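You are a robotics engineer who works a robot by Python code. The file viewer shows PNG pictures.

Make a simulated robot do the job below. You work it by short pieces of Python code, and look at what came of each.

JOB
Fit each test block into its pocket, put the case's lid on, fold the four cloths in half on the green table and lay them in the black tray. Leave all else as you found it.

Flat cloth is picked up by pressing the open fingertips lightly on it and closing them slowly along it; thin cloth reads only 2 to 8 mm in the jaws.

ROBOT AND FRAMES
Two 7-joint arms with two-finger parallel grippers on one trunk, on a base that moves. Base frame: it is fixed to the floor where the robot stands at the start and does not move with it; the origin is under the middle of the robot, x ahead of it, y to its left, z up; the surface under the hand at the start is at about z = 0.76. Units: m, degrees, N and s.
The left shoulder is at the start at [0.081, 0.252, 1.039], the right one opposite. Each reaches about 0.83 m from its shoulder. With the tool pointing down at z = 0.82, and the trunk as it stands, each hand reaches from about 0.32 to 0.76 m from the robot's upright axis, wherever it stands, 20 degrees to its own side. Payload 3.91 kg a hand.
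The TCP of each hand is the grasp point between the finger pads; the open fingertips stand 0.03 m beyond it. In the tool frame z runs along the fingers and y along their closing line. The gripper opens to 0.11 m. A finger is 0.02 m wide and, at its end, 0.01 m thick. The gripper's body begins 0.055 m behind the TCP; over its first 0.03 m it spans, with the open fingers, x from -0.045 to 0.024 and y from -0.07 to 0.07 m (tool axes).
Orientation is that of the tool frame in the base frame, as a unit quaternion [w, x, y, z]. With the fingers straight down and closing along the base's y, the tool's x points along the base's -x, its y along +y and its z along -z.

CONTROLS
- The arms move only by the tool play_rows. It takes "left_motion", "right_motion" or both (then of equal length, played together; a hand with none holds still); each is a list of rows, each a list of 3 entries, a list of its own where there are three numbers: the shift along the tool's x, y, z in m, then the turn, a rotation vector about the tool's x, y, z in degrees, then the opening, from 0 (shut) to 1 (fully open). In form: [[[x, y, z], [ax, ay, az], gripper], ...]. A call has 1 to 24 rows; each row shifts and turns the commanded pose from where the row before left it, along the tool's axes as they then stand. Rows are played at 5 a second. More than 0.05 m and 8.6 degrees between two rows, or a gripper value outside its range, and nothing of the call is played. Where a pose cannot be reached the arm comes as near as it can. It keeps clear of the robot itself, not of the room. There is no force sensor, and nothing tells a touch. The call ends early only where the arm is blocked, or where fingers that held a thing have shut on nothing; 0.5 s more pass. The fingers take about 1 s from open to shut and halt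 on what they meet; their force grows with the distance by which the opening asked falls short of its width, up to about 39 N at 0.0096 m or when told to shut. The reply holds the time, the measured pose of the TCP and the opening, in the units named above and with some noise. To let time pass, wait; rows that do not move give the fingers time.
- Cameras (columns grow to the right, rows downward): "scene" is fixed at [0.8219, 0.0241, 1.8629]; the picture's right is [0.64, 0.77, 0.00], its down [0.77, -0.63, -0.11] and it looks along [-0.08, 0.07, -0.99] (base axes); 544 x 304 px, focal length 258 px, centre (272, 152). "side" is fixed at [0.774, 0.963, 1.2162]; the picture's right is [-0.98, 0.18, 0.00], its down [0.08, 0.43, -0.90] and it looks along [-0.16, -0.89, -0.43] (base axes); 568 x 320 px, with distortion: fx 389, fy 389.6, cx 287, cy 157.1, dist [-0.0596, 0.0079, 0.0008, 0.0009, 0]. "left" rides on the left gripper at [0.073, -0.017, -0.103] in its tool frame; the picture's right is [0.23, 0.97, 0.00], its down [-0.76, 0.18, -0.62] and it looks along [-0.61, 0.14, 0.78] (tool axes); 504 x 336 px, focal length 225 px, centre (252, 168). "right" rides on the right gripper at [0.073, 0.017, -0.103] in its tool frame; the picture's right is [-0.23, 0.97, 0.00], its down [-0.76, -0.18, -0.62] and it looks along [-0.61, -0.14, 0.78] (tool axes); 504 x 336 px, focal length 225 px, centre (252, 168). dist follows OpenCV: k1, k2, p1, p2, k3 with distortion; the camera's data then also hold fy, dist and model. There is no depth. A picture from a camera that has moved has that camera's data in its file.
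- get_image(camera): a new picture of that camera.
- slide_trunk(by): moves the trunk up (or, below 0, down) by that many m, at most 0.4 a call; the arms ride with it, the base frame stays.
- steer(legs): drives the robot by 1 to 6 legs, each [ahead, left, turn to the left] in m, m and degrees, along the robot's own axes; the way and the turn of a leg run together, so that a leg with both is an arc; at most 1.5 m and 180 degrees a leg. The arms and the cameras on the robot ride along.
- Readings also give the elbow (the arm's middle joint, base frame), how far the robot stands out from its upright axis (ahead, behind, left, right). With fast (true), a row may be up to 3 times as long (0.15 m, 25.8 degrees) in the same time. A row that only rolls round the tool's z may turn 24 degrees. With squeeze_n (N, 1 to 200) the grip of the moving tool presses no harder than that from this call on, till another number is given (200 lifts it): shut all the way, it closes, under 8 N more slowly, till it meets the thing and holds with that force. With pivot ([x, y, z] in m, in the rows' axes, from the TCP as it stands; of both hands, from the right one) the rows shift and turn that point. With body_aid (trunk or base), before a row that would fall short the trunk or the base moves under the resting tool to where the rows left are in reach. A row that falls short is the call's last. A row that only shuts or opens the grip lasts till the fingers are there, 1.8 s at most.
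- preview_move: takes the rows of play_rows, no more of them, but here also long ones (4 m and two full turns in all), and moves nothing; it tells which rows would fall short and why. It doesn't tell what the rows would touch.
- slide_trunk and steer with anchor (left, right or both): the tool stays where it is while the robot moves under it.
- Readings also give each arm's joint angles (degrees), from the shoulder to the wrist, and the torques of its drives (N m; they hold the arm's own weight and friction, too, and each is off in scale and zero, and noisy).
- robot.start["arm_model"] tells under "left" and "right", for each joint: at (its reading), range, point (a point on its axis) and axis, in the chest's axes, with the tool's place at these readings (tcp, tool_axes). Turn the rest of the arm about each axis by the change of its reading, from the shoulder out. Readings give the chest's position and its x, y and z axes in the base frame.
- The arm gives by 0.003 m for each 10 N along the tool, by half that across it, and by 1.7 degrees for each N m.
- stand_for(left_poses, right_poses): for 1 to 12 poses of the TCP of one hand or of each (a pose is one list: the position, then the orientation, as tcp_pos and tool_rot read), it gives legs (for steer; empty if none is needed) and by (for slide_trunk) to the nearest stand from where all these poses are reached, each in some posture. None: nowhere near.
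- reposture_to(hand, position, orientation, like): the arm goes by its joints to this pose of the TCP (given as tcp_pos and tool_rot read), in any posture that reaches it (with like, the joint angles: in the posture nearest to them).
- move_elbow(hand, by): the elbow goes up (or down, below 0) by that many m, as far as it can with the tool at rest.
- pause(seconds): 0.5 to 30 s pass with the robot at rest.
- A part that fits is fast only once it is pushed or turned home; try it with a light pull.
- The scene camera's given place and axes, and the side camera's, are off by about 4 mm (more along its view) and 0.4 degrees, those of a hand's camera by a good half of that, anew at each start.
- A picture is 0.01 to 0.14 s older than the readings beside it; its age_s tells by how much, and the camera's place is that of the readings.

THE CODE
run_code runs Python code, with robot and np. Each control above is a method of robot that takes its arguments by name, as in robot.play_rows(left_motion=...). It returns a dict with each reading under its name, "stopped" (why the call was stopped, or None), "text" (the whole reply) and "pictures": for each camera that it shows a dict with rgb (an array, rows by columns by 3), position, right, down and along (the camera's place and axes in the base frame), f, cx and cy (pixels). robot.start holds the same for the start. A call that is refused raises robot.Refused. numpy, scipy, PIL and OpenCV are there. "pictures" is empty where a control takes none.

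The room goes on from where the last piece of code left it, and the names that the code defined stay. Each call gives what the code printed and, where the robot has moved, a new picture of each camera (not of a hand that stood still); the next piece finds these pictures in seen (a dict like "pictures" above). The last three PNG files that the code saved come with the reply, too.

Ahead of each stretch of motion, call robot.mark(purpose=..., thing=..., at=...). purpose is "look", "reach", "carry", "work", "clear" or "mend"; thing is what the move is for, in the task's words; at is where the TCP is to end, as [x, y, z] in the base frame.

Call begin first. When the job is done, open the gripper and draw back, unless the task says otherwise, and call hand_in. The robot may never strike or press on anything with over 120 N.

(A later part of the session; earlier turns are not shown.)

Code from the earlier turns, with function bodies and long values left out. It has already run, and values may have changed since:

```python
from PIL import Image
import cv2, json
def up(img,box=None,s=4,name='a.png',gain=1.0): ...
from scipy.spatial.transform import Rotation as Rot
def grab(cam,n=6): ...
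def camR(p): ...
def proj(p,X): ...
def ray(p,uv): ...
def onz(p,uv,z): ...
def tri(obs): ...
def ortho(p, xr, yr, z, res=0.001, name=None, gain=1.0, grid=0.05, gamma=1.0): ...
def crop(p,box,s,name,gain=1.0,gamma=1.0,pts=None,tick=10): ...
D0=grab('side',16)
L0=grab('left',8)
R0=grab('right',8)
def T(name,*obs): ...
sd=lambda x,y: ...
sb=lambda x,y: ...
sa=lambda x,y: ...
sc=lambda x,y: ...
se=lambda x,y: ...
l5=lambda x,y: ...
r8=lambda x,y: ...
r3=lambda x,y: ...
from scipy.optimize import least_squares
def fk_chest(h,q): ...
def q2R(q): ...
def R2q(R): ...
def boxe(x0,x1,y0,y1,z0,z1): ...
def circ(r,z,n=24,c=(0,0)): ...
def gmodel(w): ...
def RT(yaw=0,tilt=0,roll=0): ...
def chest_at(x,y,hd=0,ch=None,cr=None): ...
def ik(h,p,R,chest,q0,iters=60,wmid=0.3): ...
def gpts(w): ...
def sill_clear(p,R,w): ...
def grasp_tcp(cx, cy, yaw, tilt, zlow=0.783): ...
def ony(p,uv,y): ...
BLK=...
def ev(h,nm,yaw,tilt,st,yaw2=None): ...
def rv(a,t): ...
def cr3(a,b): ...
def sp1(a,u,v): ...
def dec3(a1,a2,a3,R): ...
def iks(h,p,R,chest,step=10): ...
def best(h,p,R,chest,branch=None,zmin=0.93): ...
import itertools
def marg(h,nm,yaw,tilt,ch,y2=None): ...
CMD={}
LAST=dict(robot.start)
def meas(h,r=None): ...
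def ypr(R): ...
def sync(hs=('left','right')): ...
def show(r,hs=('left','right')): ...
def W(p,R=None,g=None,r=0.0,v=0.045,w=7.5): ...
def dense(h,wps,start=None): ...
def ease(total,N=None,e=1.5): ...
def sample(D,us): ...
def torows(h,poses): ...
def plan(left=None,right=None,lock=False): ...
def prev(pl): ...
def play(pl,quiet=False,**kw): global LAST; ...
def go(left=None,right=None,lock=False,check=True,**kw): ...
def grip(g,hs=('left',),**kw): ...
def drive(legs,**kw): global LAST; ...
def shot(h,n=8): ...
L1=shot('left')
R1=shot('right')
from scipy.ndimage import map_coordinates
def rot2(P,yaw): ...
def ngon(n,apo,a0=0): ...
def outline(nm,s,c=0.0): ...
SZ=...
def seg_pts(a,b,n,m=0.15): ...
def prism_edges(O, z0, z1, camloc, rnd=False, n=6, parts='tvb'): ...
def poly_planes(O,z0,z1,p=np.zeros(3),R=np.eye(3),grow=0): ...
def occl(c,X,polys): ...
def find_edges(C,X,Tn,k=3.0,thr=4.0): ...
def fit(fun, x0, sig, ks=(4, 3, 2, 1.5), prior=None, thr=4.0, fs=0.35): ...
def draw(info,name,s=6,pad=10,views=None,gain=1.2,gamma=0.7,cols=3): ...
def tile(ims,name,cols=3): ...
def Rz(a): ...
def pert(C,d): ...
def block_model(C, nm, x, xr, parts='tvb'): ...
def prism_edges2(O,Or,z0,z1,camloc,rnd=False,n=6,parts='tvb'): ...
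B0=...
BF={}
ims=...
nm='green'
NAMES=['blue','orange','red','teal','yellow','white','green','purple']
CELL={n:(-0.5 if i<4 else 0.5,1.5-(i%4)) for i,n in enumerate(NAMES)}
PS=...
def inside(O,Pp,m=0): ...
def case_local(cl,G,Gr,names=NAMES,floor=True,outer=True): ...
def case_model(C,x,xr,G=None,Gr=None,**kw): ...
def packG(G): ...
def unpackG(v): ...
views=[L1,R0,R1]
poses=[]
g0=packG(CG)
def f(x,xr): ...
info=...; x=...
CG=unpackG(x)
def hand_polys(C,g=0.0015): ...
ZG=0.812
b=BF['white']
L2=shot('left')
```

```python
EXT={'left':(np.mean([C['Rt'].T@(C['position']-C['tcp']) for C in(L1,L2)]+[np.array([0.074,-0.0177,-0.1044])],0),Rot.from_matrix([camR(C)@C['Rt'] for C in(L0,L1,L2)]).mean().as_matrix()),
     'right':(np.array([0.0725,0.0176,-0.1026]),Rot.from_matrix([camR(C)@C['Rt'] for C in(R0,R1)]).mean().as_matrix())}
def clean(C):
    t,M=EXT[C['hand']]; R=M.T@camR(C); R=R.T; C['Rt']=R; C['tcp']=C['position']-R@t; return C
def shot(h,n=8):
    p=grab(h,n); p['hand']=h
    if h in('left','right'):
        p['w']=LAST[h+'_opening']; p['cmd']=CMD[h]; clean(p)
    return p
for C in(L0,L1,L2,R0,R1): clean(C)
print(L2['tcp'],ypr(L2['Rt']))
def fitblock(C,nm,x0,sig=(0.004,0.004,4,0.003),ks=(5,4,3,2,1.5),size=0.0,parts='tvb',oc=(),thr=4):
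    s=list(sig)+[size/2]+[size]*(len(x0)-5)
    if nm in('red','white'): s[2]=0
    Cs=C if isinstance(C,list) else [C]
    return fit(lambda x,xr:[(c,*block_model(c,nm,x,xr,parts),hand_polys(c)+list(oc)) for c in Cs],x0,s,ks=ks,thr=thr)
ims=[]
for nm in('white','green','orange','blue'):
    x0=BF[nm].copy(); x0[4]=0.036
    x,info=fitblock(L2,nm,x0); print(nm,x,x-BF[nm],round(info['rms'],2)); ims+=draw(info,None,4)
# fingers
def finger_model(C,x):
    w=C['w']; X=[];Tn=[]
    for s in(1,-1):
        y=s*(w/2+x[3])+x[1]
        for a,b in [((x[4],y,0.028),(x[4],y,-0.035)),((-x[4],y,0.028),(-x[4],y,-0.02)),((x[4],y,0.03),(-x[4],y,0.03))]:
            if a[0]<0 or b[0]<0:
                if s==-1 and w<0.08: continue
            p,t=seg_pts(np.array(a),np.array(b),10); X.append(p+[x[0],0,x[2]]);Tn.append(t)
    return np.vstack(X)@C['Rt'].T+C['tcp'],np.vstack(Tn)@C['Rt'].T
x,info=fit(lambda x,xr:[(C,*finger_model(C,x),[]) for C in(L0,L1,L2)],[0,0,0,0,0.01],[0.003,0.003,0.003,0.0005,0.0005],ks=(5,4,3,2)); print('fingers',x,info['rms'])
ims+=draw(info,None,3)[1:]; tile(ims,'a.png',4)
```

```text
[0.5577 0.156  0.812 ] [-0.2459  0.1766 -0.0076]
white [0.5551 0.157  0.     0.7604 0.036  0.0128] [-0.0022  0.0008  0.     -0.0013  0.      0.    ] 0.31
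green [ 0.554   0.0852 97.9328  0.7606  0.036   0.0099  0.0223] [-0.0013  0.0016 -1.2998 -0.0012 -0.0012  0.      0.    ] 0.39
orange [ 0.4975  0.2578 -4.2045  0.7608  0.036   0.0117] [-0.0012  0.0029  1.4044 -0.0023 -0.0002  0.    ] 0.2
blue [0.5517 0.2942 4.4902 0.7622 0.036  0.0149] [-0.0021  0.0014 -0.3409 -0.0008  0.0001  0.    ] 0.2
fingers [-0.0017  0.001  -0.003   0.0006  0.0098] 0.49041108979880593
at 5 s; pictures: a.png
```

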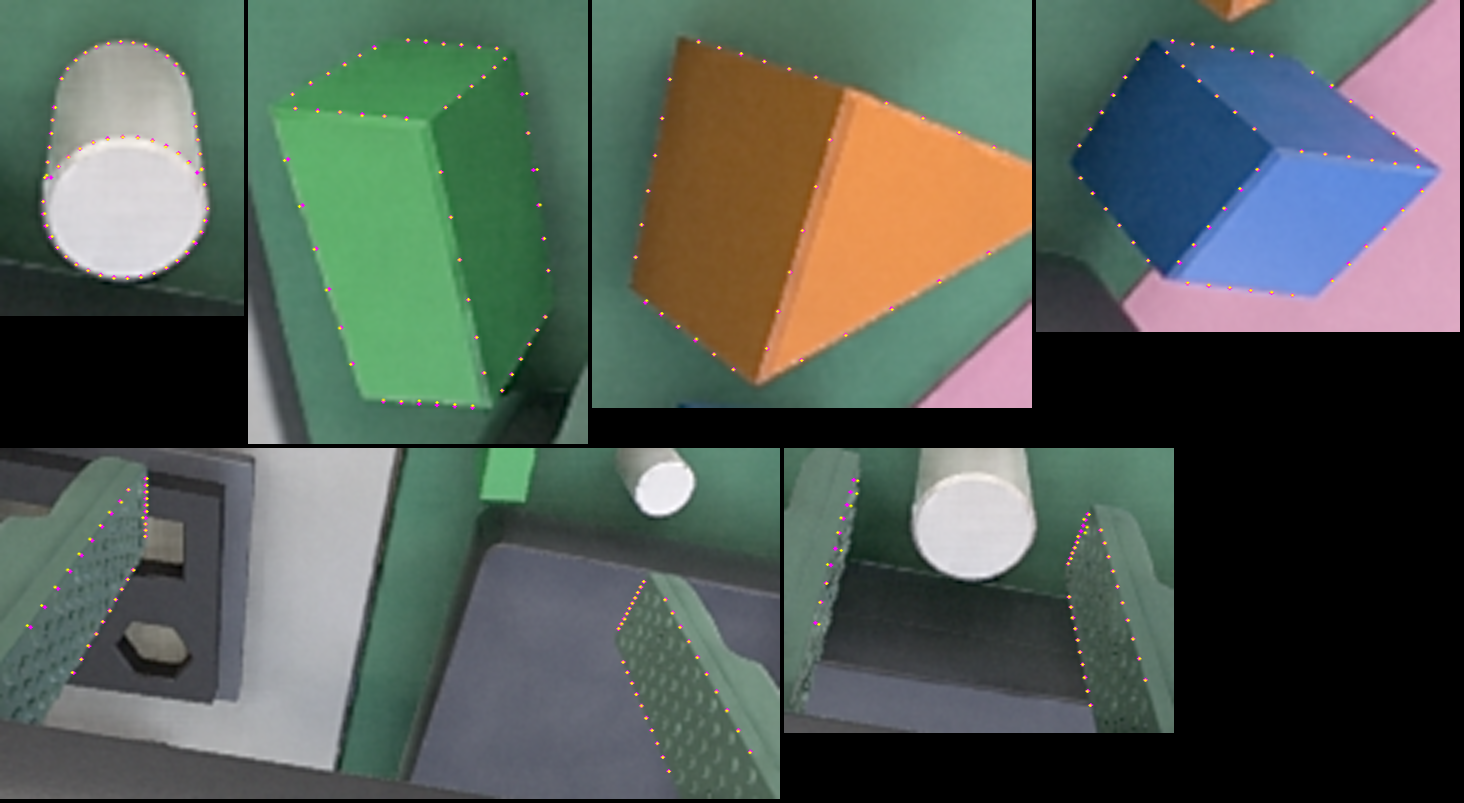

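```python
FOFF=np.array([-0.0012,0.001,-0.002])
ZG=0.808
def close_at(p,R,g1,sq=20,h='left'):
    return play({h:[(np.array(p),R,g1),(np.array(p),R,0.0)]},squeeze_n=sq)
r=close_at([0.554,0.156,ZG],RT(0,0),0.036/0.11)
L3=shot('left')
x0=BF['white'].copy(); x0[:4]=[0.5551,0.157,0,0.7604]
x,info=fitblock(L3,'white',x0,size=0.0005); print(x,info['rms'],info['n'],info['sd']); draw(info,'a.png',8,30)
print(L3['tcp'],ypr(L3['Rt']),'in hand',L3['Rt'].T@(np.r_[x[:2],x[3]]-L3['tcp']))
XB=x
```

```text
rows 2
t 6.8 stopped None base [0.1095, -0.2748, -0.2] chest [0.1724, -0.2737, 1.0505]
  left [0.5547 0.1549 0.8083] [-0.2  0.2  0. ] open 0.0238 q [-5.1, 114.7, 18.3, 112.4, 100.4, -62.0, 32.0] tau [11.77, 8.95, 6.38, -1.21, 0.03, -0.12, -0.12] el [0.306, 0.2758, 1.1371]
     meas-cmd mm [ 0.7 -1.1  0.3] deg [ 0.  -0.2 -0.2]
[0.5549 0.1562 0.     0.7607 0.036  0.0128] 0.2890837665404852 33 [0.0008 0.0003 0.     0.0014 0.0002 0.0002]
[0.5546 0.1549 0.8082] [-0.1884  0.1786 -0.0451] in hand [-0.0002  0.0013  0.0475]
at 7 s; pictures: scene, left, side, a.png
```

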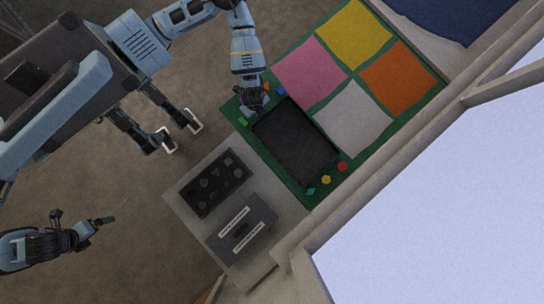

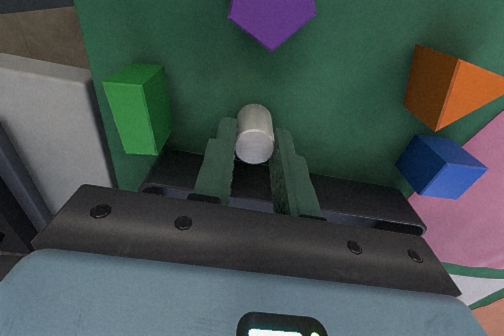

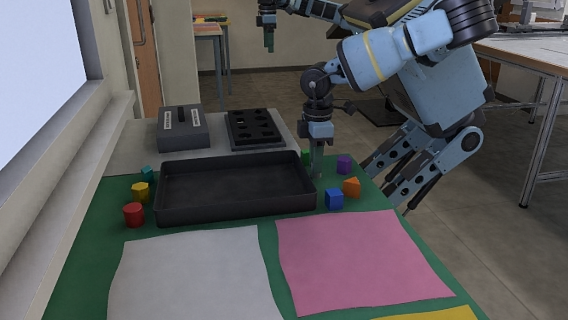

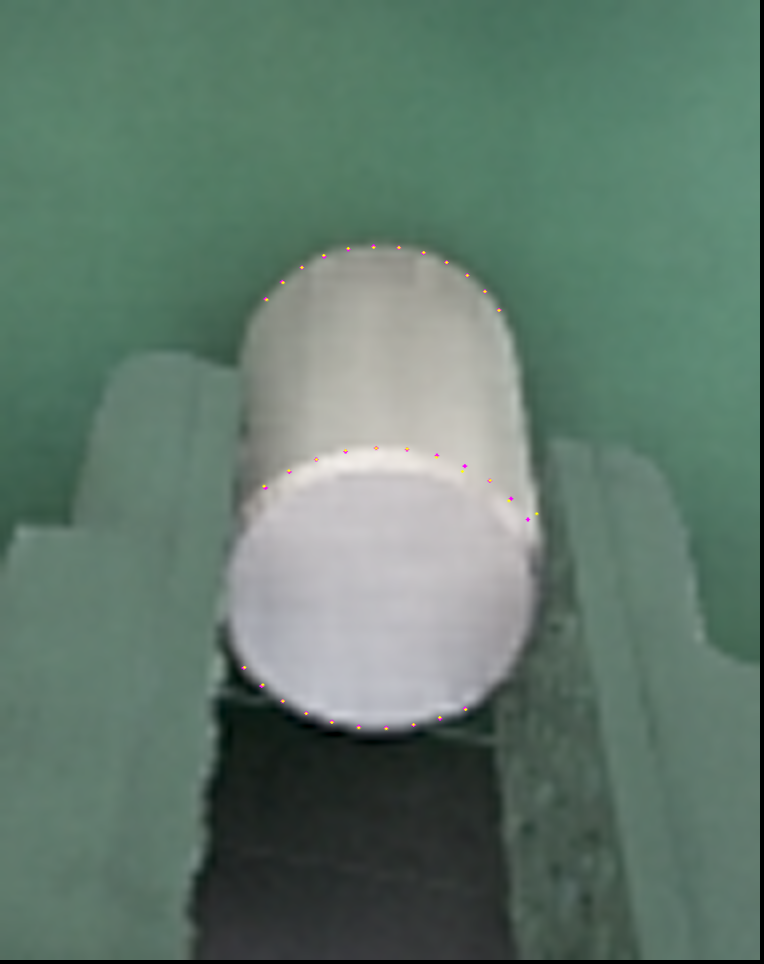

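```python
def pocket(nm,case): return np.r_[case[:2]+rot2(np.array(CELL[nm])*CG['pitch'],case[2]),case[3]]
def inhand(C,x): return C['Rt'].T@(np.r_[x[:2],x[3]]-C['tcp']),C['Rt'].T@Rz(x[2])
def tool_for(IH,pos,yaw):
    R=Rz(yaw)@IH[1].T; return np.array(pos)-R@IH[0],R
CASE=np.array([0.6755,-0.1667,1.9,0.7922])
IH=inhand(L3,XB)
p,R=tool_for(IH,pocket('white',CASE)+[0,0,0.007],0.0)
print(p,ypr(R))
robot.mark(purpose='carry',thing='white round test block',at=(p-[0,0,0.022]).tolist())
p0=CMD['left'][0]
r=go(left=[W(p0+[0,0,0.075],r=0.035,v=0.04),W([p[0],p[1],0.89],R,r=0.03),W(p,v=0.025)])
L4=shot('left')
def held_model(C,nm,y,yr,IH,sz,parts='tvb'):
    # y: small shift (3, tool frame) and rotation (3, block frame, deg) of the held block
    def pose(y):
        Rb=C['Rt']@IH[1]@Rot.from_rotvec(np.radians(y[3:6])).as_matrix(); return C['tcp']+C['Rt']@(IH[0]+y[:3]),Rb
    pb,Rb=pose(y); pr,Rr=pose(yr); O=outline(nm,sz)
    X,Tn=prism_edges2(O,O,0,0.036,Rr.T@(C['position']-pr),nm in('red','white'),parts=parts)
    return X@Rb.T+pb,Tn@Rb.T,pb,Rb
DONE=[]
def align(C,nm,IH,sz,case,name='a.png',ks=(5,4,3,2,1.5,1.5),rs=1.0):
    y,i1=fit(lambda y,yr:[(C,*held_model(C,nm,y,yr,IH,sz)[:2],hand_polys(C,0.0))],np.zeros(6),[0.0007,0.0007,0.0007,rs,rs,0 if nm in('red','white') else 2],ks=(3,2,1.5))
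    _,_,pb,Rb=held_model(C,nm,y,y,IH,sz)
    oc=hand_polys(C,0.003)+[poly_planes(outline(nm,sz),0,0.037,pb,Rb,0.001)]
    for d in DONE: oc.append(poly_planes(outline(d,CG['ps'][d]),-0.015,0.023,pocket(d,case),Rz(case[2]),0.002))
    names=[n for n in NAMES if n not in DONE]
    x,i2=fit(lambda x,xr:[(C,*case_model(C,x,xr,names=names),oc)],case,[0.003,0.003,1,0.003],ks=ks)
    e=Rot.from_matrix(Rb).as_euler('ZYX',degrees=True)
    print('held shift',y,'rms %.2f n %d'%(i1['rms'],i1['n']),'| case',x,'rms %.2f med %.2f n %d'%(i2['rms'],i2['med'],i2['n']),'sd',i2['sd'])
    print('block-pocket mm',((pb-pocket(nm,x))*1000).round(2),'block yaw,pitch,roll',e.round(2))
    draw(dict(mod=i1['mod']+i2['mod'],obs=i1['obs']+i2['obs']),name,4,15,gain=1.4,gamma=0.6)
    return x,pb,Rb
c4,pb,Rb=align(L4,'white',IH,XB[5:],CASE)
```

```text
[ 0.7069 -0.1341  0.8467] [-0.1884  0.1786 -0.0451]
Traceback (most recent call last):
  File "code23", line 12, in <module>
    r=go(left=[W(p0+[0,0,0.075],r=0.035,v=0.04),W([p[0],p[1],0.89],R,r=0.03),W(p,v=0.025)])
  File "code16", line 74, in go
    if 'every row is in reach' not in t: raise RuntimeError(t)
                                         ^^^^^^^^^^^^^^^^^^^^^
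RuntimeError: left hand would fall short: row 9, 10, 11 (row 9: joint 2 at its end (1 is at the shoulder); short by 0.006 m and 0.0 degrees; another posture of the arm reaches the last pose; with body_aid the robot looks for a place from which the rows are in reach)
at 7 s; pictures: scene, side
```

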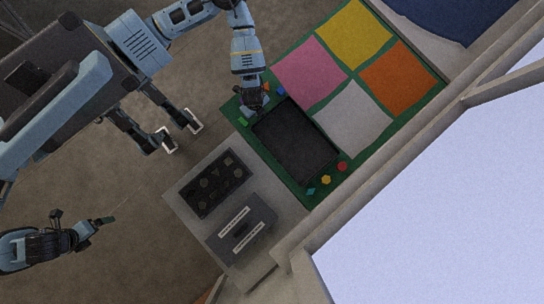

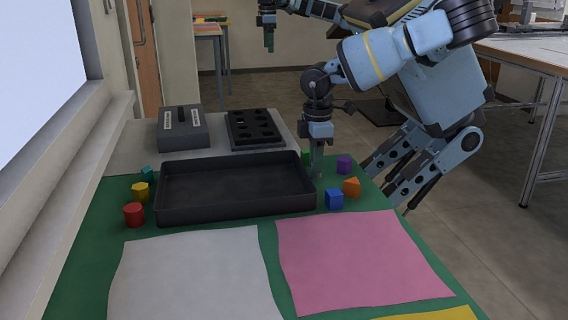

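```python
def chest_now(): return np.array(LAST['chest position']),np.array(LAST['chest axes']).T
def bestB(h,p,R,ch=None,zmin=0.97,br=-1):
    o=[s for s in iks(h,p,R,ch or chest_now(),5) if s[2][2]>zmin and np.sign(s[1][5])==br and s[1][1]<90]
    return max(o,key=lambda s:s[0]) if o else (0,np.zeros(7),np.zeros(3))
for nm,yw,y2 in[('white',0,0),('green',8,-88),('green',8,92),('purple',-2,-16),('purple',34,20),('orange',25,32),('orange',-35,-28),('blue',5,2)]:
    a=bestB('left',[*BF[nm][:2],0.808],RT(yw)); b=bestB('left',pocket(nm,CASE)+[0,0,0.035],RT(y2))
    print(nm,yw,round(a[0]),a[1].round(0),a[2].round(2),'|',round(b[0]),b[1].round(0),b[2].round(2))
b=bestB('left',[p[0],p[1],0.92],R); print(b)
qa=np.array(LAST['left_joint angles'])
o=[s for s in iks('left',p0+[0,0,0.11],R,chest_now(),5) if s[1][1]>90 and s[1][5]<0]
qa=min(o,key=lambda s:np.abs(s[1]-qa).sum())[1]; print(qa)
c,cr=chest_now()
for t in np.linspace(0,1,11):
    tp,Rt,pts,_=fk_chest('left',qa+(b[1]-qa)*t); print(round(t,1),c+cr@tp,ypr(cr@Rt).round(0),c+cr@pts[3])
```

```text
white 0 32 [ 129.   79. -103.  112.   88.  -82.   33.] [0.29 0.3  1.04] | 37 [ 132.   25. -108.   80.  100.  -78.   53.] [0.5  0.09 1.08]
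green 8 26 [107.  72. -78. 118.  84. -89.  54.] [0.32 0.28 1.01] | 38 [ 132.   15. -108.   74.  102.  -77.  -32.] [0.52 0.04 1.08]
green 8 26 [107.  72. -78. 118.  84. -89.  54.] [0.32 0.28 1.01] | 26 [ 137.   13. -117.   74.  111.  -71.  146.] [0.51 0.02 1.1 ]
purple -2 17 [ 33.  80.  -1. 127.  81. -94.  35.] [0.22 0.31 0.98] | 29 [124.   6. -95.  64.  92. -86.  42.] [ 0.52 -0.02  1.04]
purple 34 17 [ 33.  80.  -1. 127.  81. -94.  71.] [0.22 0.31 0.98] | 29 [124.   6. -95.  64.  92. -86.  78.] [ 0.52 -0.02  1.04]
orange 25 26 [ -8.  83.  39. 110.  84. -89.  41.] [0.2  0.31 1.01] | 36 [ 131.   32. -104.   98.   95.  -79.   97.] [0.49 0.13 1.07]
orange -35 26 [ -8.  83.  39. 110.  84. -89. -19.] [0.2  0.31 1.01] | 36 [ 131.   32. -104.   98.   95.  -79.   37.] [0.49 0.13 1.07]
blue 5 32 [ 128.   85. -102.   94.   90.  -83.   13.] [0.25 0.31 1.04] | 35 [ 131.   41. -104.  102.   94.  -80.   61.] [0.46 0.18 1.07]
(np.float64(28.537559236576783), array([ 139.7376,   24.8496, -103.5136,   78.75  ,  105.5401,  -86.4624,   51.7995]), array([0.4947, 0.0901, 1.1202]))
[  9.2468 112.9295  22.4845 111.5    108.2505 -79.1293  29.091 ]
0.0 [0.5542 0.1561 0.918 ] [-0.  0. -0.] [0.2748 0.2799 1.1558]
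0.1 [0.5421 0.1987 0.9045] [12.  1. -7.] [0.2377 0.2995 1.1182]
0.2 [0.5377 0.2131 0.8763] [ 20.  -1. -15.] [0.221  0.3096 1.0698]
0.3 [0.547  0.1989 0.8436] [ 24.  -5. -22.] [0.2271 0.3098 1.0196]
0.4 [0.5695 0.1599 0.8172] [ 23.  -9. -28.] [0.2549 0.3001 0.977 ]
0.5 [0.5992 0.1031 0.8045] [ 19. -13. -32.] [0.2994 0.2812 0.9501]
0.6 [0.6287 0.0377 0.8073] [ 13. -14. -33.] [0.3533 0.2539 0.9441]
0.7 [ 0.6531 -0.0262  0.8229] [  8. -13. -30.] [0.4076 0.2197 0.9612]
0.8 [ 0.6719 -0.0799  0.8471] [  3. -11. -23.] [0.4537 0.18   0.9997]
0.9 [ 0.6887 -0.1168  0.8784] [  0.  -7. -13.] [0.4843 0.1363 1.0549]
1.0 [ 0.7072 -0.1342  0.9201] [-0.  0. -0.] [0.4946 0.0902 1.1202]
at 7 s; pictures: none, as the robot has not moved
```

```python
def swing(h,qa,qb,ch):
    c,cr=ch; P_=[];A=[]
    for t in np.linspace(0,1,9):
        tp,Rt,pts,_=fk_chest(h,qa+(qb-qa)*t); P_.append(c+cr@tp); A.append(np.degrees(np.arccos(-(cr@Rt)[2,2])))
    P_=np.array(P_); L=np.linalg.norm(np.diff(P_,axis=0),axis=1).sum()
    return min(P_[0,2],P_[-1,2])-P_[:,2].min(),L,max(A),P_[:,2].min()
ch=chest_now(); qn=np.array(LAST['left_joint angles'])
for st in [(0.554,0.156,0.93),(0.52,0.16,0.93),(0.5,0.18,0.93)]:
    o=[s for s in iks('left',st,R,ch,5) if s[1][1]>90 and s[1][5]<0]
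    qa=min(o,key=lambda s:np.abs(s[1]-qn).sum())[1]; print(st,qa.round(0))
    for tg in [(0.554,0.156,0.93),(0.58,0.08,0.93),(0.62,0.0,0.93),(0.707,-0.134,0.93)]:
        o=[s for s in iks('left',tg,R,ch,5) if s[1][1]<90 and s[1][5]<0 and s[0]>8 and s[2][2]>0.97]
        rs=sorted([(swing('left',qa,s[1],ch),s) for s in o],key=lambda t:t[0][0]+0.3*t[0][1])
        print('   ',tg,np.round(rs[0][0],3),rs[0][1][1].round(0),rs[0][1][2].round(2))
```

```text
(0.554, 0.156, 0.93) [ 11. 114.  23. 111. 110. -80.  29.]
    (0.554, 0.156, 0.93) [0.022 0.181 6.205 0.908] [ 114.   77.  -65.  111.   94. -105.   34.] [0.29 0.3  1.04]
    (0.58, 0.08, 0.93) [ 0.04   0.239 10.715  0.89 ] [ 116.   66.  -66.  112.   93. -107.   46.] [0.35 0.27 1.03]
    (0.62, 0.0, 0.93) [ 0.063  0.333 17.484  0.867] [ 123.   52.  -75.  105.   93. -104.   53.] [0.42 0.22 1.04]
    (0.707, -0.134, 0.93) [ 0.113  0.539 32.239  0.817] [134.  26. -93.  78.  99. -93.  53.] [0.5  0.09 1.1 ]
(0.52, 0.16, 0.93) [ 18. 104.  22. 117. 104. -89.  32.]
    (0.554, 0.156, 0.93) [0.02  0.119 5.421 0.91 ] [ 114.   77.  -65.  111.   94. -105.   34.] [0.29 0.3  1.04]
    (0.58, 0.08, 0.93) [0.035 0.181 9.629 0.895] [ 116.   66.  -66.  112.   93. -107.   46.] [0.35 0.27 1.03]
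    (0.62, 0.0, 0.93) [ 0.055  0.276 16.103  0.875] [ 123.   52.  -75.  105.   93. -104.   53.] [0.42 0.22 1.04]
    (0.707, -0.134, 0.93) [ 0.101  0.473 32.271  0.829] [138.  25. -98.  78. 103. -90.  52.] [0.5  0.09 1.11]
(0.5, 0.18, 0.93) [ 28.  94.  17. 119. 100. -98.  30.]
    (0.554, 0.156, 0.93) [0.017 0.082 4.424 0.913] [ 114.   77.  -65.  111.   94. -105.   34.] [0.29 0.3  1.04]
    (0.58, 0.08, 0.93) [0.03  0.156 8.215 0.9  ] [ 116.   66.  -66.  112.   93. -107.   46.] [0.35 0.27 1.03]
    (0.62, 0.0, 0.93) [ 0.049  0.254 14.187  0.881] [ 123.   52.  -75.  105.   93. -104.   53.] [0.42 0.22 1.04]
    (0.707, -0.134, 0.93) [ 0.087  0.447 28.677  0.843] [134.  26. -93.  78.  99. -93.  53.] [0.5  0.09 1.1 ]
at 7 s; pictures: none, as the robot has not moved
```

```python
def held_model(C,nm,y,yr,IH,sz,parts='tvb'):
    def pose(y):
        Rb=C['Rt']@IH[1]@Rot.from_rotvec(np.radians(y[3:6])).as_matrix(); return C['tcp']+C['Rt']@(IH[0]+y[:3]),Rb
    pb,Rb=pose(y); pr,Rr=pose(yr); O=outline(nm,sz)
    X,Tn=prism_edges2(O,O,0,0.036,Rr.T@(C['position']-pr),nm in('red','white'),parts=parts)
    return X@Rb.T+pb,Tn@Rb.T,pb,Rb
DONE=[]
def align(C,nm,IH,sz,case,name='a.png',ks=(5,4,3,2,1.5,1.5),rs=1.0):
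    y,i1=fit(lambda y,yr:[(C,*held_model(C,nm,y,yr,IH,sz)[:2],hand_polys(C,0.0))],np.zeros(6),[0.0007,0.0007,0.0007,rs,rs,0 if nm in('red','white') else 2],ks=(3,2,1.5))
    _,_,pb,Rb=held_model(C,nm,y,y,IH,sz)
    oc=hand_polys(C,0.003)+[poly_planes(outline(nm,sz),0,0.037,pb,Rb,0.001)]
    for d in DONE: oc.append(poly_planes(outline(d,CG['ps'][d]),-0.015,0.023,pocket(d,case),Rz(case[2]),0.002))
    names=[n for n in NAMES if n not in DONE]
    x,i2=fit(lambda x,xr:[(C,*case_model(C,x,xr,names=names),oc)],case,[0.003,0.003,1,0.003],ks=ks)
    e=Rot.from_matrix(Rb).as_euler('ZYX',degrees=True)
    print('held shift',y,'rms %.2f n %d'%(i1['rms'],i1['n']),'| case',x,'rms %.2f med %.2f n %d'%(i2['rms'],i2['med'],i2['n']),'sd',i2['sd'])
    print('block-pocket mm',((pb-pocket(nm,x))*1000).round(2),'block yaw,pitch,roll',e.round(2))
    draw(dict(mod=i1['mod']+i2['mod'],obs=i1['obs']+i2['obs']),name,4,15,gain=1.4,gamma=0.6)
    return x,pb,Rb
robot.mark(purpose='carry',thing='white round test block',at=(p-[0,0,0.022]).tolist())
r=go(left=[W(p0+[0,0,0.112],v=0.045)])
tg=[0.58,0.08,0.92]
r=robot.reposture_to(hand='left',position=tg,orientation=R2q(R),like=[120,66,-75,112,95,-99,45]); LAST=r
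CMD['left']=(np.array(tg),R); show(r,('left',))
r=go(left=[W([p[0],p[1],0.885],R,r=0.03),W(p,v=0.025)])
L4=shot('left')
c4,pb,Rb=align(L4,'white',IH,XB[5:],CASE)
```

```text
rows 4
t 8.0 stopped None base [0.1095, -0.2748, -0.2] chest [0.1724, -0.2737, 1.0505]
  left [0.5549 0.1555 0.9207] [-0.2 -0.1 -0. ] open 0.0238 q [10.5, 114.7, 20.5, 111.2, 109.9, -78.0, 28.4] tau [9.81, 11.61, 7.19, -2.62, 0.05, 0.01, -0.06] el [0.2761, 0.2761, 1.1649]
     meas-cmd mm [ 0.9 -0.5  0.7] deg [ 0.   0.1 -0.2]
Traceback (most recent call last):
  File "code26", line 24, in <module>
    r=robot.reposture_to(hand='left',position=tg,orientation=R2q(R),like=[120,66,-75,112,95,-99,45]); LAST=r
Refused: it found no way there; nothing moved
at 8 s; pictures: scene, left, side
```

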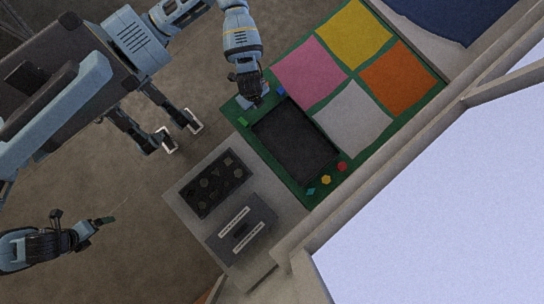

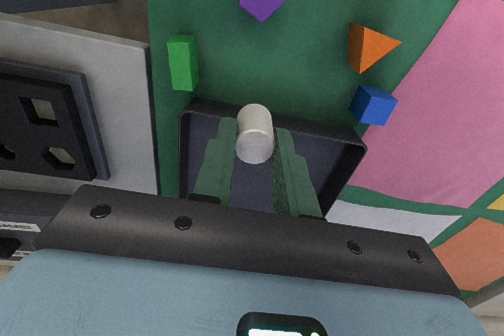

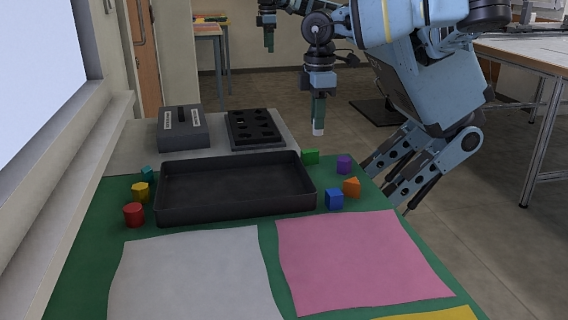

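```python
ch=chest_now(); qa=np.array(LAST['left_joint angles'])
cands=[]
for tg in [(0.58,0.08,0.92),(0.56,0.12,0.92),(0.554,0.156,0.92)]:
    o=[s for s in iks('left',tg,R,ch,5) if s[1][1]<90 and s[1][5]<0 and s[0]>5 and s[2][2]>0.97]
    rs=sorted([(swing('left',qa,s[1],ch),s) for s in o],key=lambda t:t[0][0]+0.3*t[0][1])
    for a in rs[:5]: print('   ',tg,np.round(a[0],3),a[1][1].round(0),a[1][2].round(2))
    cands+=[(tg,a[1][1]) for a in rs[:3]]
for tg,q in cands:
    try:
        r=robot.reposture_to(hand='left',position=list(tg),orientation=R2q(R),like=q.tolist()); LAST=r
        CMD['left']=(np.array(tg),R); show(r,('left',)); print('done',tg,q); break
    except robot.Refused as e: print(tg,q.round(0),e)
```

```text
(0.58, 0.08, 0.92) [ 0.038  0.241 10.336  0.882] [ 113.   66.  -65.  112.   92. -106.   46.] [0.35 0.27 1.02]
    (0.58, 0.08, 0.92) [ 0.041  0.246 11.844  0.879] [ 123.   67.  -77.  112.   94. -102.   45.] [0.35 0.27 1.04]
    (0.58, 0.08, 0.92) [ 0.045  0.252 13.715  0.875] [133.  68. -89. 112.  97. -97.  45.] [0.34 0.27 1.07]
    (0.58, 0.08, 0.92) [ 0.05   0.259 15.881  0.87 ] [ 144.   67. -102.  112.   99.  -93.   44.] [0.34 0.27 1.09]
    (0.58, 0.08, 0.92) [ 0.055  0.27  18.223  0.865] [ 153.   66. -114.  112.  102.  -89.   43.] [0.34 0.27 1.11]
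    (0.56, 0.12, 0.92) [0.025 0.197 6.831 0.895] [ 105.   72.  -56.  114.   92. -108.   40.] [0.32 0.29 1.02]
    (0.56, 0.12, 0.92) [0.028 0.206 8.313 0.892] [ 118.   74.  -70.  114.   94. -103.   40.] [0.31 0.29 1.04]
    (0.56, 0.12, 0.92) [ 0.034  0.217 10.397  0.886] [132.  75. -87. 114.  96. -99.  39.] [0.31 0.29 1.06]
    (0.56, 0.12, 0.92) [ 0.041  0.23  12.951  0.879] [ 147.   74. -105.  114.   99.  -95.   39.] [0.3  0.29 1.08]
    (0.56, 0.12, 0.92) [ 0.049  0.245 15.67   0.871] [ 160.   73. -120.  114.  101.  -90.   38.] [0.3  0.29 1.1 ]
    (0.554, 0.156, 0.92) [0.017 0.17  4.39  0.903] [  97.   75.  -46.  112.   90. -109.   34.] [0.3  0.29 1.01]
    (0.554, 0.156, 0.92) [0.02  0.182 5.761 0.9  ] [ 111.   78.  -63.  112.   93. -104.   34.] [0.29 0.3  1.03]
    (0.554, 0.156, 0.92) [0.027 0.199 7.999 0.893] [ 129.   79.  -84.  112.   95. -100.   33.] [0.29 0.3  1.05]
    (0.554, 0.156, 0.92) [ 0.036  0.218 10.97   0.884] [ 149.   78. -107.  112.   98.  -96.   33.] [0.28 0.3  1.07]
(0.58, 0.08, 0.92) [ 113.   66.  -65.  112.   92. -106.   46.] it found no way there; nothing moved
(0.58, 0.08, 0.92) [ 123.   67.  -77.  112.   94. -102.   45.] it found no way there; nothing moved
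(0.58, 0.08, 0.92) [133.  68. -89. 112.  97. -97.  45.] it found no way there; nothing moved
t 14.0 stopped None base [0.1095, -0.2748, -0.2] chest [0.1724, -0.2737, 1.0502]
  left [0.5599 0.1197 0.9202] [ 0.2  0.1 -0. ] open 0.0238 q [-52.1, 105.5, 97.6, 113.5, 95.8, -100.2, 40.1] tau [11.56, 0.41, 7.45, -0.58, -0.01, -0.05, -0.12] el [0.309, 0.2901, 1.052]
     meas-cmd mm [-0.1 -0.3  0.2] deg [0.  0.1 0.4]
done (0.56, 0.12, 0.92) [ 105.3452   72.0398  -55.7258  113.5      91.5212 -107.5004   40.1084]
at 14 s; pictures: scene, left, side
```

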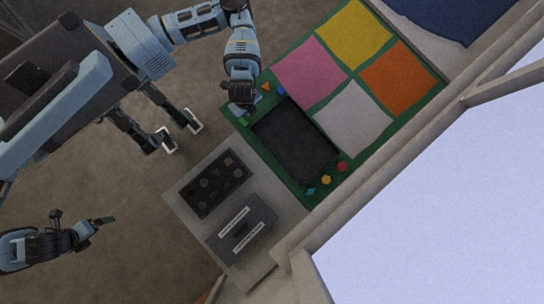

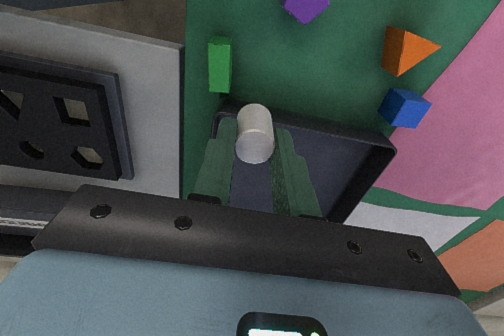

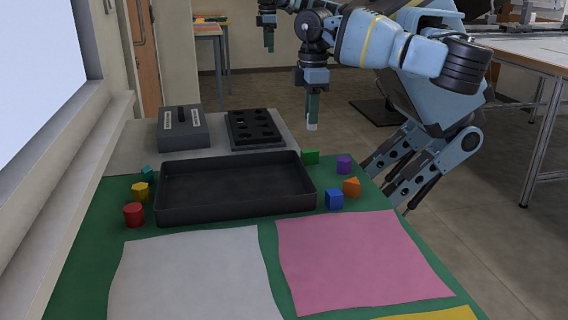

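```python
def pv(wps,h='left'):
    return prev(plan(**{h:wps}))
print('direct',pv([W([p[0],p[1],0.885],R,r=0.03),W(p,v=0.025)]))
pp=pocket('purple',CASE)+[0,0,0.06]
for via in [(0.5,0.15,0.9),(0.48,0.2,0.9),(0.48,0.26,0.87),(0.45,0.26,0.92),(0.5,0.15,0.86)]:
    print(via,pv([W(via,R),W([p[0],p[1],0.885],R,r=0.03),W(p,v=0.025),W(pp)])[:150])
for dy in(0,-0.04,-0.07,-0.1):
    ch=chest_at(0.11,-0.2748+dy)
    for nm in('white','blue','orange','green'):
        o=[s for s in iks('left',pocket(nm,CASE)+[0,0,0.035],R,ch,5) if s[1][1]>90 and s[1][5]<0 and s[2][2]>0.97]
        b=max(o,key=lambda s:s[0]) if o else None
        print(dy,nm,b and (round(b[0]),b[1].round(0),b[2].round(2)))
```

```text
direct left hand would fall short: row 7, 8, 9 (row 7: joint 2 at its end (1 is at the shoulder); short by 0.003 m and 0.0 degrees; another posture of the arm reaches the last pose; with body_aid the robot looks for a place from which the rows are in reach)
(0.5, 0.15, 0.9) left hand would fall short: row 10, 11, 13, 14, 15, 16 (row 10: joint 2 at its end (1 is at the shoulder); short by 0.008 m and 0.0 degrees; another p
(0.48, 0.2, 0.9) left hand would fall short: row 12, 13, 15, 16, 17, 18 (row 12: joint 2 at its end (1 is at the shoulder); short by 0.004 m and 0.0 degrees; another p
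(0.48, 0.26, 0.87) left hand would fall short: row 15, 16, 17, 18, 19, 20 (row 15: joint 2 at its end (1 is at the shoulder); short by 0.037 m and 0.0 degrees; another p
(0.45, 0.26, 0.92) left hand would fall short: row 15, 16, 18, 19, 20, 21 (row 15: joint 2 at its end (1 is at the shoulder); short by 0.004 m and 0.0 degrees; another p
(0.5, 0.15, 0.86) left hand would fall short: row 11, 13, 14, 15, 16 (row 11: joint 2 at its end (1 is at the shoulder); short by 0.037 m and 0.0 degrees; another postu
0 white None
0 blue (9, array([-54., 138.,  82., 101.,  91., -84.,  59.]), array([0.46, 0.18, 1.05]))
0 orange None
0 green None
-0.04 white None
-0.04 blue (14, array([-49., 133.,  76., 102.,  93., -81.,  54.]), array([0.44, 0.16, 1.06]))
-0.04 orange (5, array([-58., 142.,  88., 100.,  88., -87.,  61.]), array([0.47, 0.12, 1.03]))
-0.04 green None
-0.07 white (2, array([-59., 145.,  91.,  83.,  88., -89.,  47.]), array([0.48, 0.07, 1.02]))
-0.07 blue (17, array([-49., 130.,  77., 102.,  93., -81.,  50.]), array([0.42, 0.15, 1.06]))
-0.07 orange (9, array([-54., 138.,  83., 101.,  91., -84.,  58.]), array([0.45, 0.11, 1.05]))
-0.07 green None
-0.1 white (6, array([-60., 141.,  92.,  83.,  87., -89.,  44.]), array([0.47, 0.06, 1.02]))
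-0.1 blue (20, array([-44., 127.,  69., 101.,  95., -78.,  46.]), array([0.41, 0.13, 1.08]))
-0.1 orange (13, array([-49., 134.,  76., 101.,  93., -81.,  54.]), array([0.44, 0.1 , 1.06]))
-0.1 green None
at 14 s; pictures: scene, side
```

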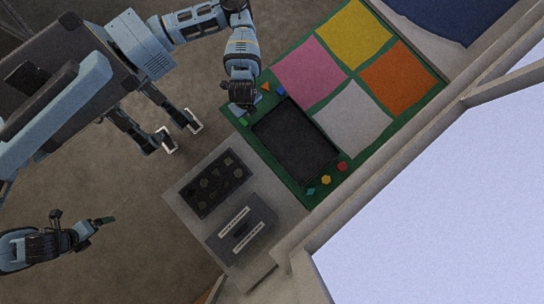

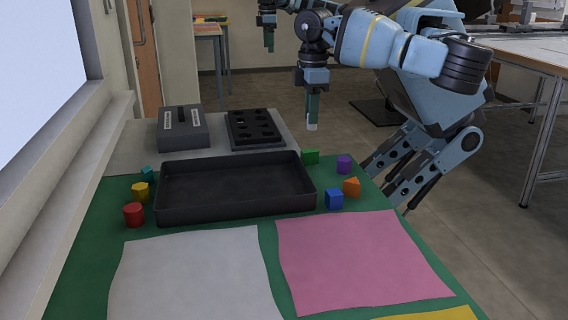

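```python
def bestA(p,R,ch,zmin=0.98):
    o=[s for s in iks('left',p,R,ch,8) if s[2][2]>zmin and s[1][5]<0 and s[1][1]>92]
    return max(o,key=lambda s:s[0]) if o else (0,np.zeros(7),np.zeros(3))
near=[('white',0,0),('green',8,-88),('purple',-2,-16),('orange',-35,-28),('blue',5,2)]
res=[]
for st in itertools.product((0.05,0.09,0.13,0.17),(-0.42,-0.37,-0.32,-0.27),(-10,-20,-30,-40)):
    ch=chest_at(*st); m=[]
    for nm,yw,y2 in near:
        m.append(round(min(bestA([*BF[nm][:2],z],RT(yw),ch)[0] for z in(0.808,0.88)))); m.append(round(min(bestA(pocket(nm,CASE)+[0,0,z],RT(y2),ch)[0] for z in(0.03,0.09))))
        if min(m)==0: break
    res.append((min(m),st,m))
res.sort(key=lambda t:-t[0])
for a in res[:10]: print(a)
res=[]
for st in itertools.product((0.2,0.24,0.28,0.32),(-0.3,-0.24,-0.18,-0.12),(-10,-20,-30,-40)):
    ch=chest_at(*st); m=[]
    for nm,yw,tl in [('red',0,30),('yellow',30,35),('teal',-60,45)]:
        m.append(round(bestA(*grasp_tcp(*BLK[nm],yw,tl),ch)[0])); m.append(round(bestA(*grasp_tcp(*pocket(nm,CASE)[:2],yw,tl,0.797),ch)[0]))
    m.append(round(bestA((0.893,-0.193,0.845),RT(-85),ch)[0]));m.append(round(bestA((0.68,-0.168,0.87),RT(-88),ch)[0]))
    res.append((min(m[:6]),st,m))
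res.sort(key=lambda t:-t[0])
for a in res[:10]: print(a)
```

```text
(20, (0.05, -0.42, -20), [34, 32, 34, 27, 25, 20, 31, 35, 36, 38])
(19, (0.09, -0.42, -20), [30, 34, 29, 31, 19, 23, 26, 30, 36, 34])
(19, (0.09, -0.37, -20), [29, 33, 28, 26, 19, 19, 23, 28, 32, 30])
(15, (0.05, -0.37, -20), [33, 27, 35, 22, 25, 15, 28, 34, 36, 35])
(15, (0.17, -0.42, -10), [31, 31, 25, 24, 21, 15, 27, 20, 35, 23])
(13, (0.05, -0.27, -30), [24, 33, 21, 26, 13, 17, 13, 30, 22, 30])
(13, (0.09, -0.42, -40), [24, 31, 13, 32, 25, 30, 27, 21, 22, 20])
(13, (0.13, -0.42, -20), [25, 35, 24, 33, 13, 26, 20, 21, 31, 25])
(13, (0.13, -0.42, -40), [25, 26, 15, 23, 29, 22, 25, 14, 21, 13])
(13, (0.13, -0.32, -20), [25, 31, 15, 23, 13, 14, 15, 20, 25, 20])
(0, (0.2, -0.3, -10), [12, 1, 23, 7, 0, 3, 0, 17])
(0, (0.2, -0.3, -20), [25, 0, 40, 0, 22, 0, 12, 15])
(0, (0.2, -0.3, -30), [42, 0, 51, 0, 30, 0, 28, 7])
(0, (0.2, -0.3, -40), [39, 0, 36, 0, 36, 0, 39, 0])
(0, (0.2, -0.24, -10), [22, 0, 21, 11, 8, 7, 0, 7])
(0, (0.2, -0.24, -20), [40, 0, 37, 2, 18, 0, 4, 19])
(0, (0.2, -0.24, -30), [51, 0, 51, 0, 26, 0, 20, 10])
(0, (0.2, -0.24, -40), [38, 0, 37, 0, 32, 0, 36, 2])
(0, (0.2, -0.18, -10), [23, 0, 18, 4, 9, 1, 0, 0])
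(0, (0.2, -0.18, -20), [41, 0, 32, 7, 15, 5, 0, 11])
at 14 s; pictures: none, as the robot has not moved
```

```python
def leg_to(x,y,hd):
    x0,y0,h0=LAST['robot x, y, heading']; d=rot2(np.array([x-x0,y-y0]),-h0); th=np.radians(hd-h0)
    if abs(th)>1e-3: d=np.linalg.solve(np.array([[np.sin(th),-(1-np.cos(th))],[1-np.cos(th),np.sin(th)]])/th,d)
    return [float(d[0]),float(d[1]),float(hd-h0)]
print(onz(D0,(350,101),0),onz(D0,(377,126),0))
robot.mark(purpose='carry',thing='white round test block',at=(p-[0,0,0.022]).tolist())
r=drive([leg_to(0.08,-0.39,-20)])
L5=shot('left')
c5,pb,Rb=align(L5,'white',IH,XB[5:],CASE,ks=(6,5,4,3,2,1.5))
```

```text
[-0.5462 -2.7182  0.    ] [-0.549  -1.9952  0.    ]
t 16.0 stopped None base [0.082, -0.3847, -19.8] chest [0.1392, -0.4083, 1.0502]
  left [ 0.6358 -0.1671  0.92  ] [-19.3   0.1   0. ] open 0.0238 q [-52.1, 105.5, 97.6, 113.5, 95.8, -100.2, 40.1] tau [11.72, 1.0, 7.62, -0.24, -0.01, -0.17, 0.01] el [0.456, 0.0779, 1.052]
     meas-cmd mm [0. 0. 0.] deg [0. 0. 0.]
  right [ 0.4215 -0.8029  0.9697] [-19.3  -0.1  -0. ] open 0.11 q [137.2, 56.9, -85.3, 113.4, -76.4, 101.8, -122.2] tau [15.15, -3.43, 4.48, -2.0, -0.04, 0.0, -0.12] el [0.169, -0.966, 1.09]
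     meas-cmd mm [0. 0. 0.] deg [0. 0. 0.]
held shift [ 0.0001 -0.0001  0.0002  0.2268  0.3751  0.    ] rms 0.28 n 41 | case [ 0.6772 -0.1675  1.5993  0.791 ] rms 0.40 med 0.16 n 265 sd [0.0001 0.0001 0.0399 0.0001]
block-pocket mm [-72.89 -32.29  81.31] block yaw,pitch,roll [-19.11   0.51   0.23]
at 16 s; pictures: scene, right, left, side, a.png
```

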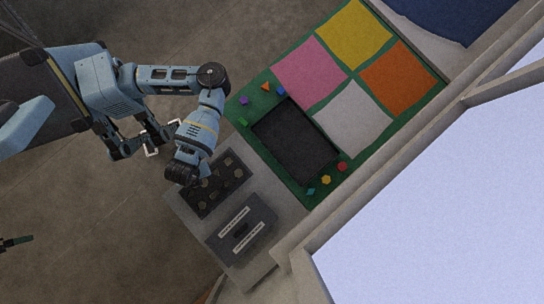

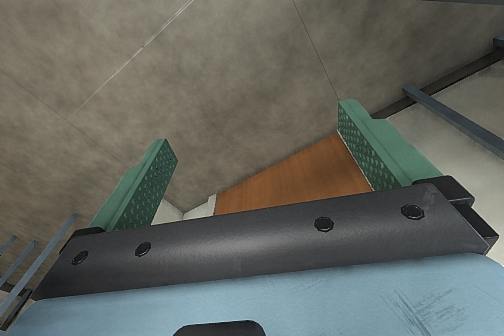

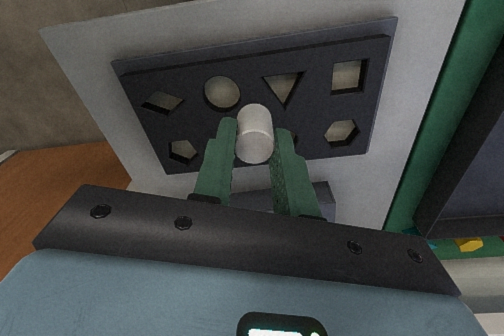

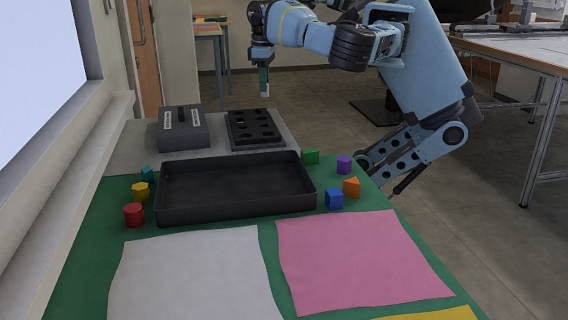

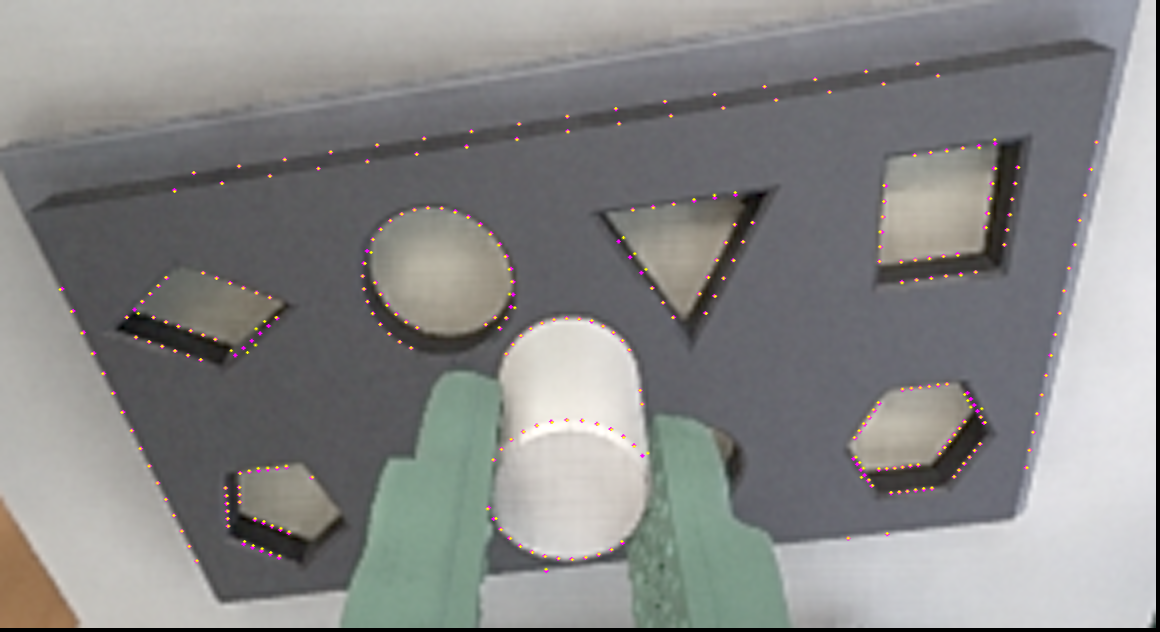

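```python
CASE=c5.copy(); CASE[:2]+=[-0.0008,0.0003]
p,R=tool_for(IH,pocket('white',CASE)+[0,0,0.007],-19.0)
r=go(left=[W([p[0],p[1],0.875],R,r=0.03),W(p,v=0.025)])
L4=shot('left')
c4,pb,Rb=align(L4,'white',IH,XB[5:],CASE)
```

```text
rows 5
t 18.0 stopped None base [0.0819, -0.3849, -19.8] chest [0.1392, -0.4083, 1.0503]
  left [ 0.7075 -0.1337  0.8462] [-19.3   0.1   0. ] open 0.0238 q [-48.6, 108.8, 79.7, 97.2, 92.1, -86.7, 26.3] tau [13.62, 1.1, 8.08, -0.43, 0.06, -0.04, -0.11] el [0.471, 0.0649, 1.052]
     meas-cmd mm [-0.1  1.   0.8] deg [ 0.1  0.  -0.2]
held shift [-0.      0.0001  0.0008  0.2482  0.5336  0.    ] rms 0.39 n 41 | case [ 0.6773 -0.1665  1.7081  0.7899] rms 0.45 med 0.29 n 260 sd [0.     0.0001 0.0315 0.0001]
block-pocket mm [-1.14  0.09  7.8 ] block yaw,pitch,roll [-19.08   0.61   0.29]
at 18 s; pictures: scene, left, side, a.png
```

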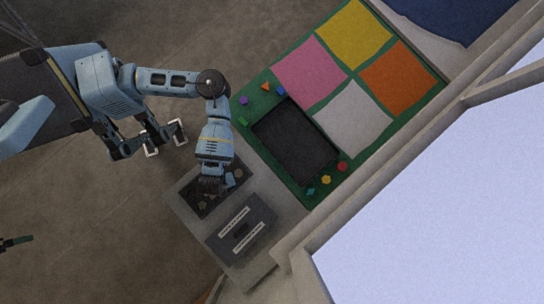

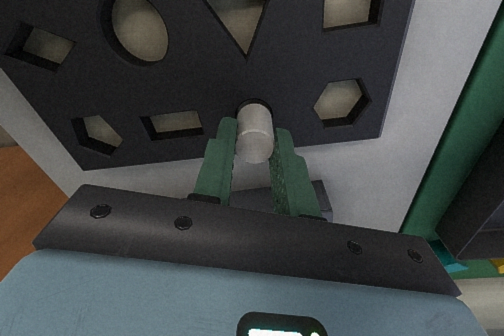

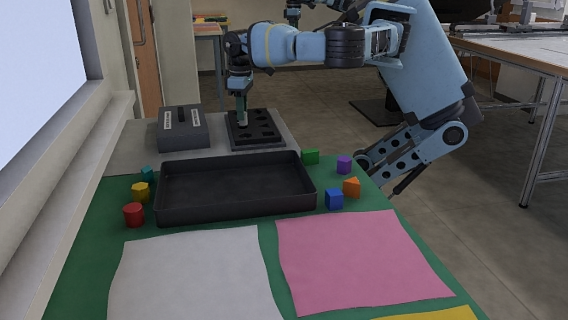

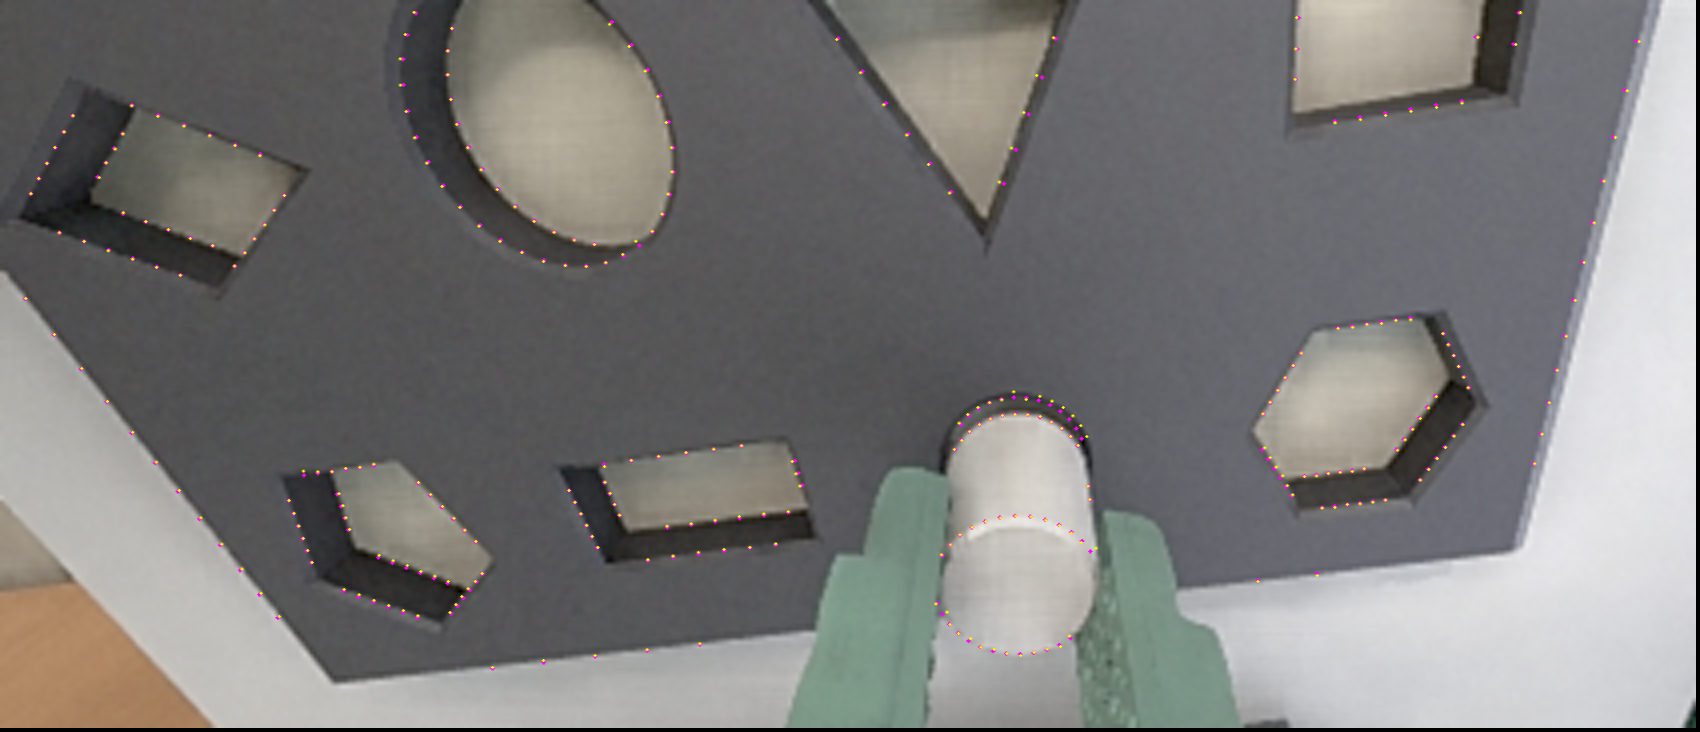

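```python
views=[L1,R1,L5,L4]; poses=[[0.6771,-0.1675,1.64,0.7935],[0.6774,-0.1699,1.91,0.7915],c5,c4]
ocs=[]
for C in views:
    oc=hand_polys(C,0.003)
    if C is L4 or C is L5:
        _,_,pb_,Rb_=held_model(C,'white',np.zeros(6),np.zeros(6),IH,XB[5:]); oc.append(poly_planes(outline('white',XB[5:]),0,0.037,pb_,Rb_,0.004))
    ocs.append(oc)
g0=packG(CG)
def f(x,xr):
    out=[]
    for i,C in enumerate(views):
        a=x[len(g0)+6*i:][:6]; ar=xr[len(g0)+6*i:][:6]; C2=pert(C,np.r_[0,0,0,a[4:6],0])
        out.append((C2,*case_model(C2,a,ar,unpackG(x),unpackG(xr)),ocs[i]))
    return out
sg=np.r_[[0.002]*len(g0),[0.003,0.003,1,0.002,0.3,0.3]*4]; sg[0:2]=0.0002
x,info=fit(f,np.r_[g0,np.concatenate([np.r_[p_,0,0] for p_ in poses])],sg,ks=(2,1.5,1.5))
print(unpackG(x)); print(x[len(g0):].reshape(-1,6),info['rms'],info['med'])
CG=unpackG(x)
c4,pb,Rb=align(L4,'white',IH,XB[5:],c4,ks=(2,1.5,1.5))
crop(L4,(220,85,295,175),12,'b.png',1.6,0.6,[proj(L4,np.c_[rot2(outline('white',CG['ps']['white'],c),0),np.full(36,z)]+pocket('white',c4)) for c,z in[(0,-0.0012)]])
```

```text
{'pitch': array([0.0656, 0.0656]), 'ins': array([0.0656, 0.1314]), 'base': [0.076, 0.143], 'depth': np.float64(0.014901614177370954), 'hins': np.float64(0.01514506688180265), 'cham': 0.0012, 'ps': {'blue': array([0.0159]), 'orange': array([0.0123]), 'red': array([0.0199]), 'teal': array([0.0147, 0.0252]), 'yellow': array([0.0178]), 'white': array([0.0133]), 'green': array([0.0109, 0.0228]), 'purple': array([0.0168])}}
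[[ 0.6768 -0.168   1.7052  0.7933 -0.1154 -0.0457]
 [ 0.6768 -0.1694  1.8689  0.7913  0.2483  0.4185]
 [ 0.6784 -0.1684  1.6193  0.7914 -0.1559 -0.2858]
 [ 0.6779 -0.1679  1.7475  0.7904 -0.3648 -0.2115]] 0.32282868849791596 0.10624105950217784
held shift [-0.      0.0001  0.0008  0.2482  0.5336  0.    ] rms 0.39 n 41 | case [ 0.6774 -0.1666  1.6907  0.7898] rms 0.43 med 0.26 n 260 sd [0.     0.0001 0.0282 0.0001]
block-pocket mm [-1.13  0.1   7.92] block yaw,pitch,roll [-19.08   0.61   0.29]
at 18 s; pictures: a.png, b.png
```

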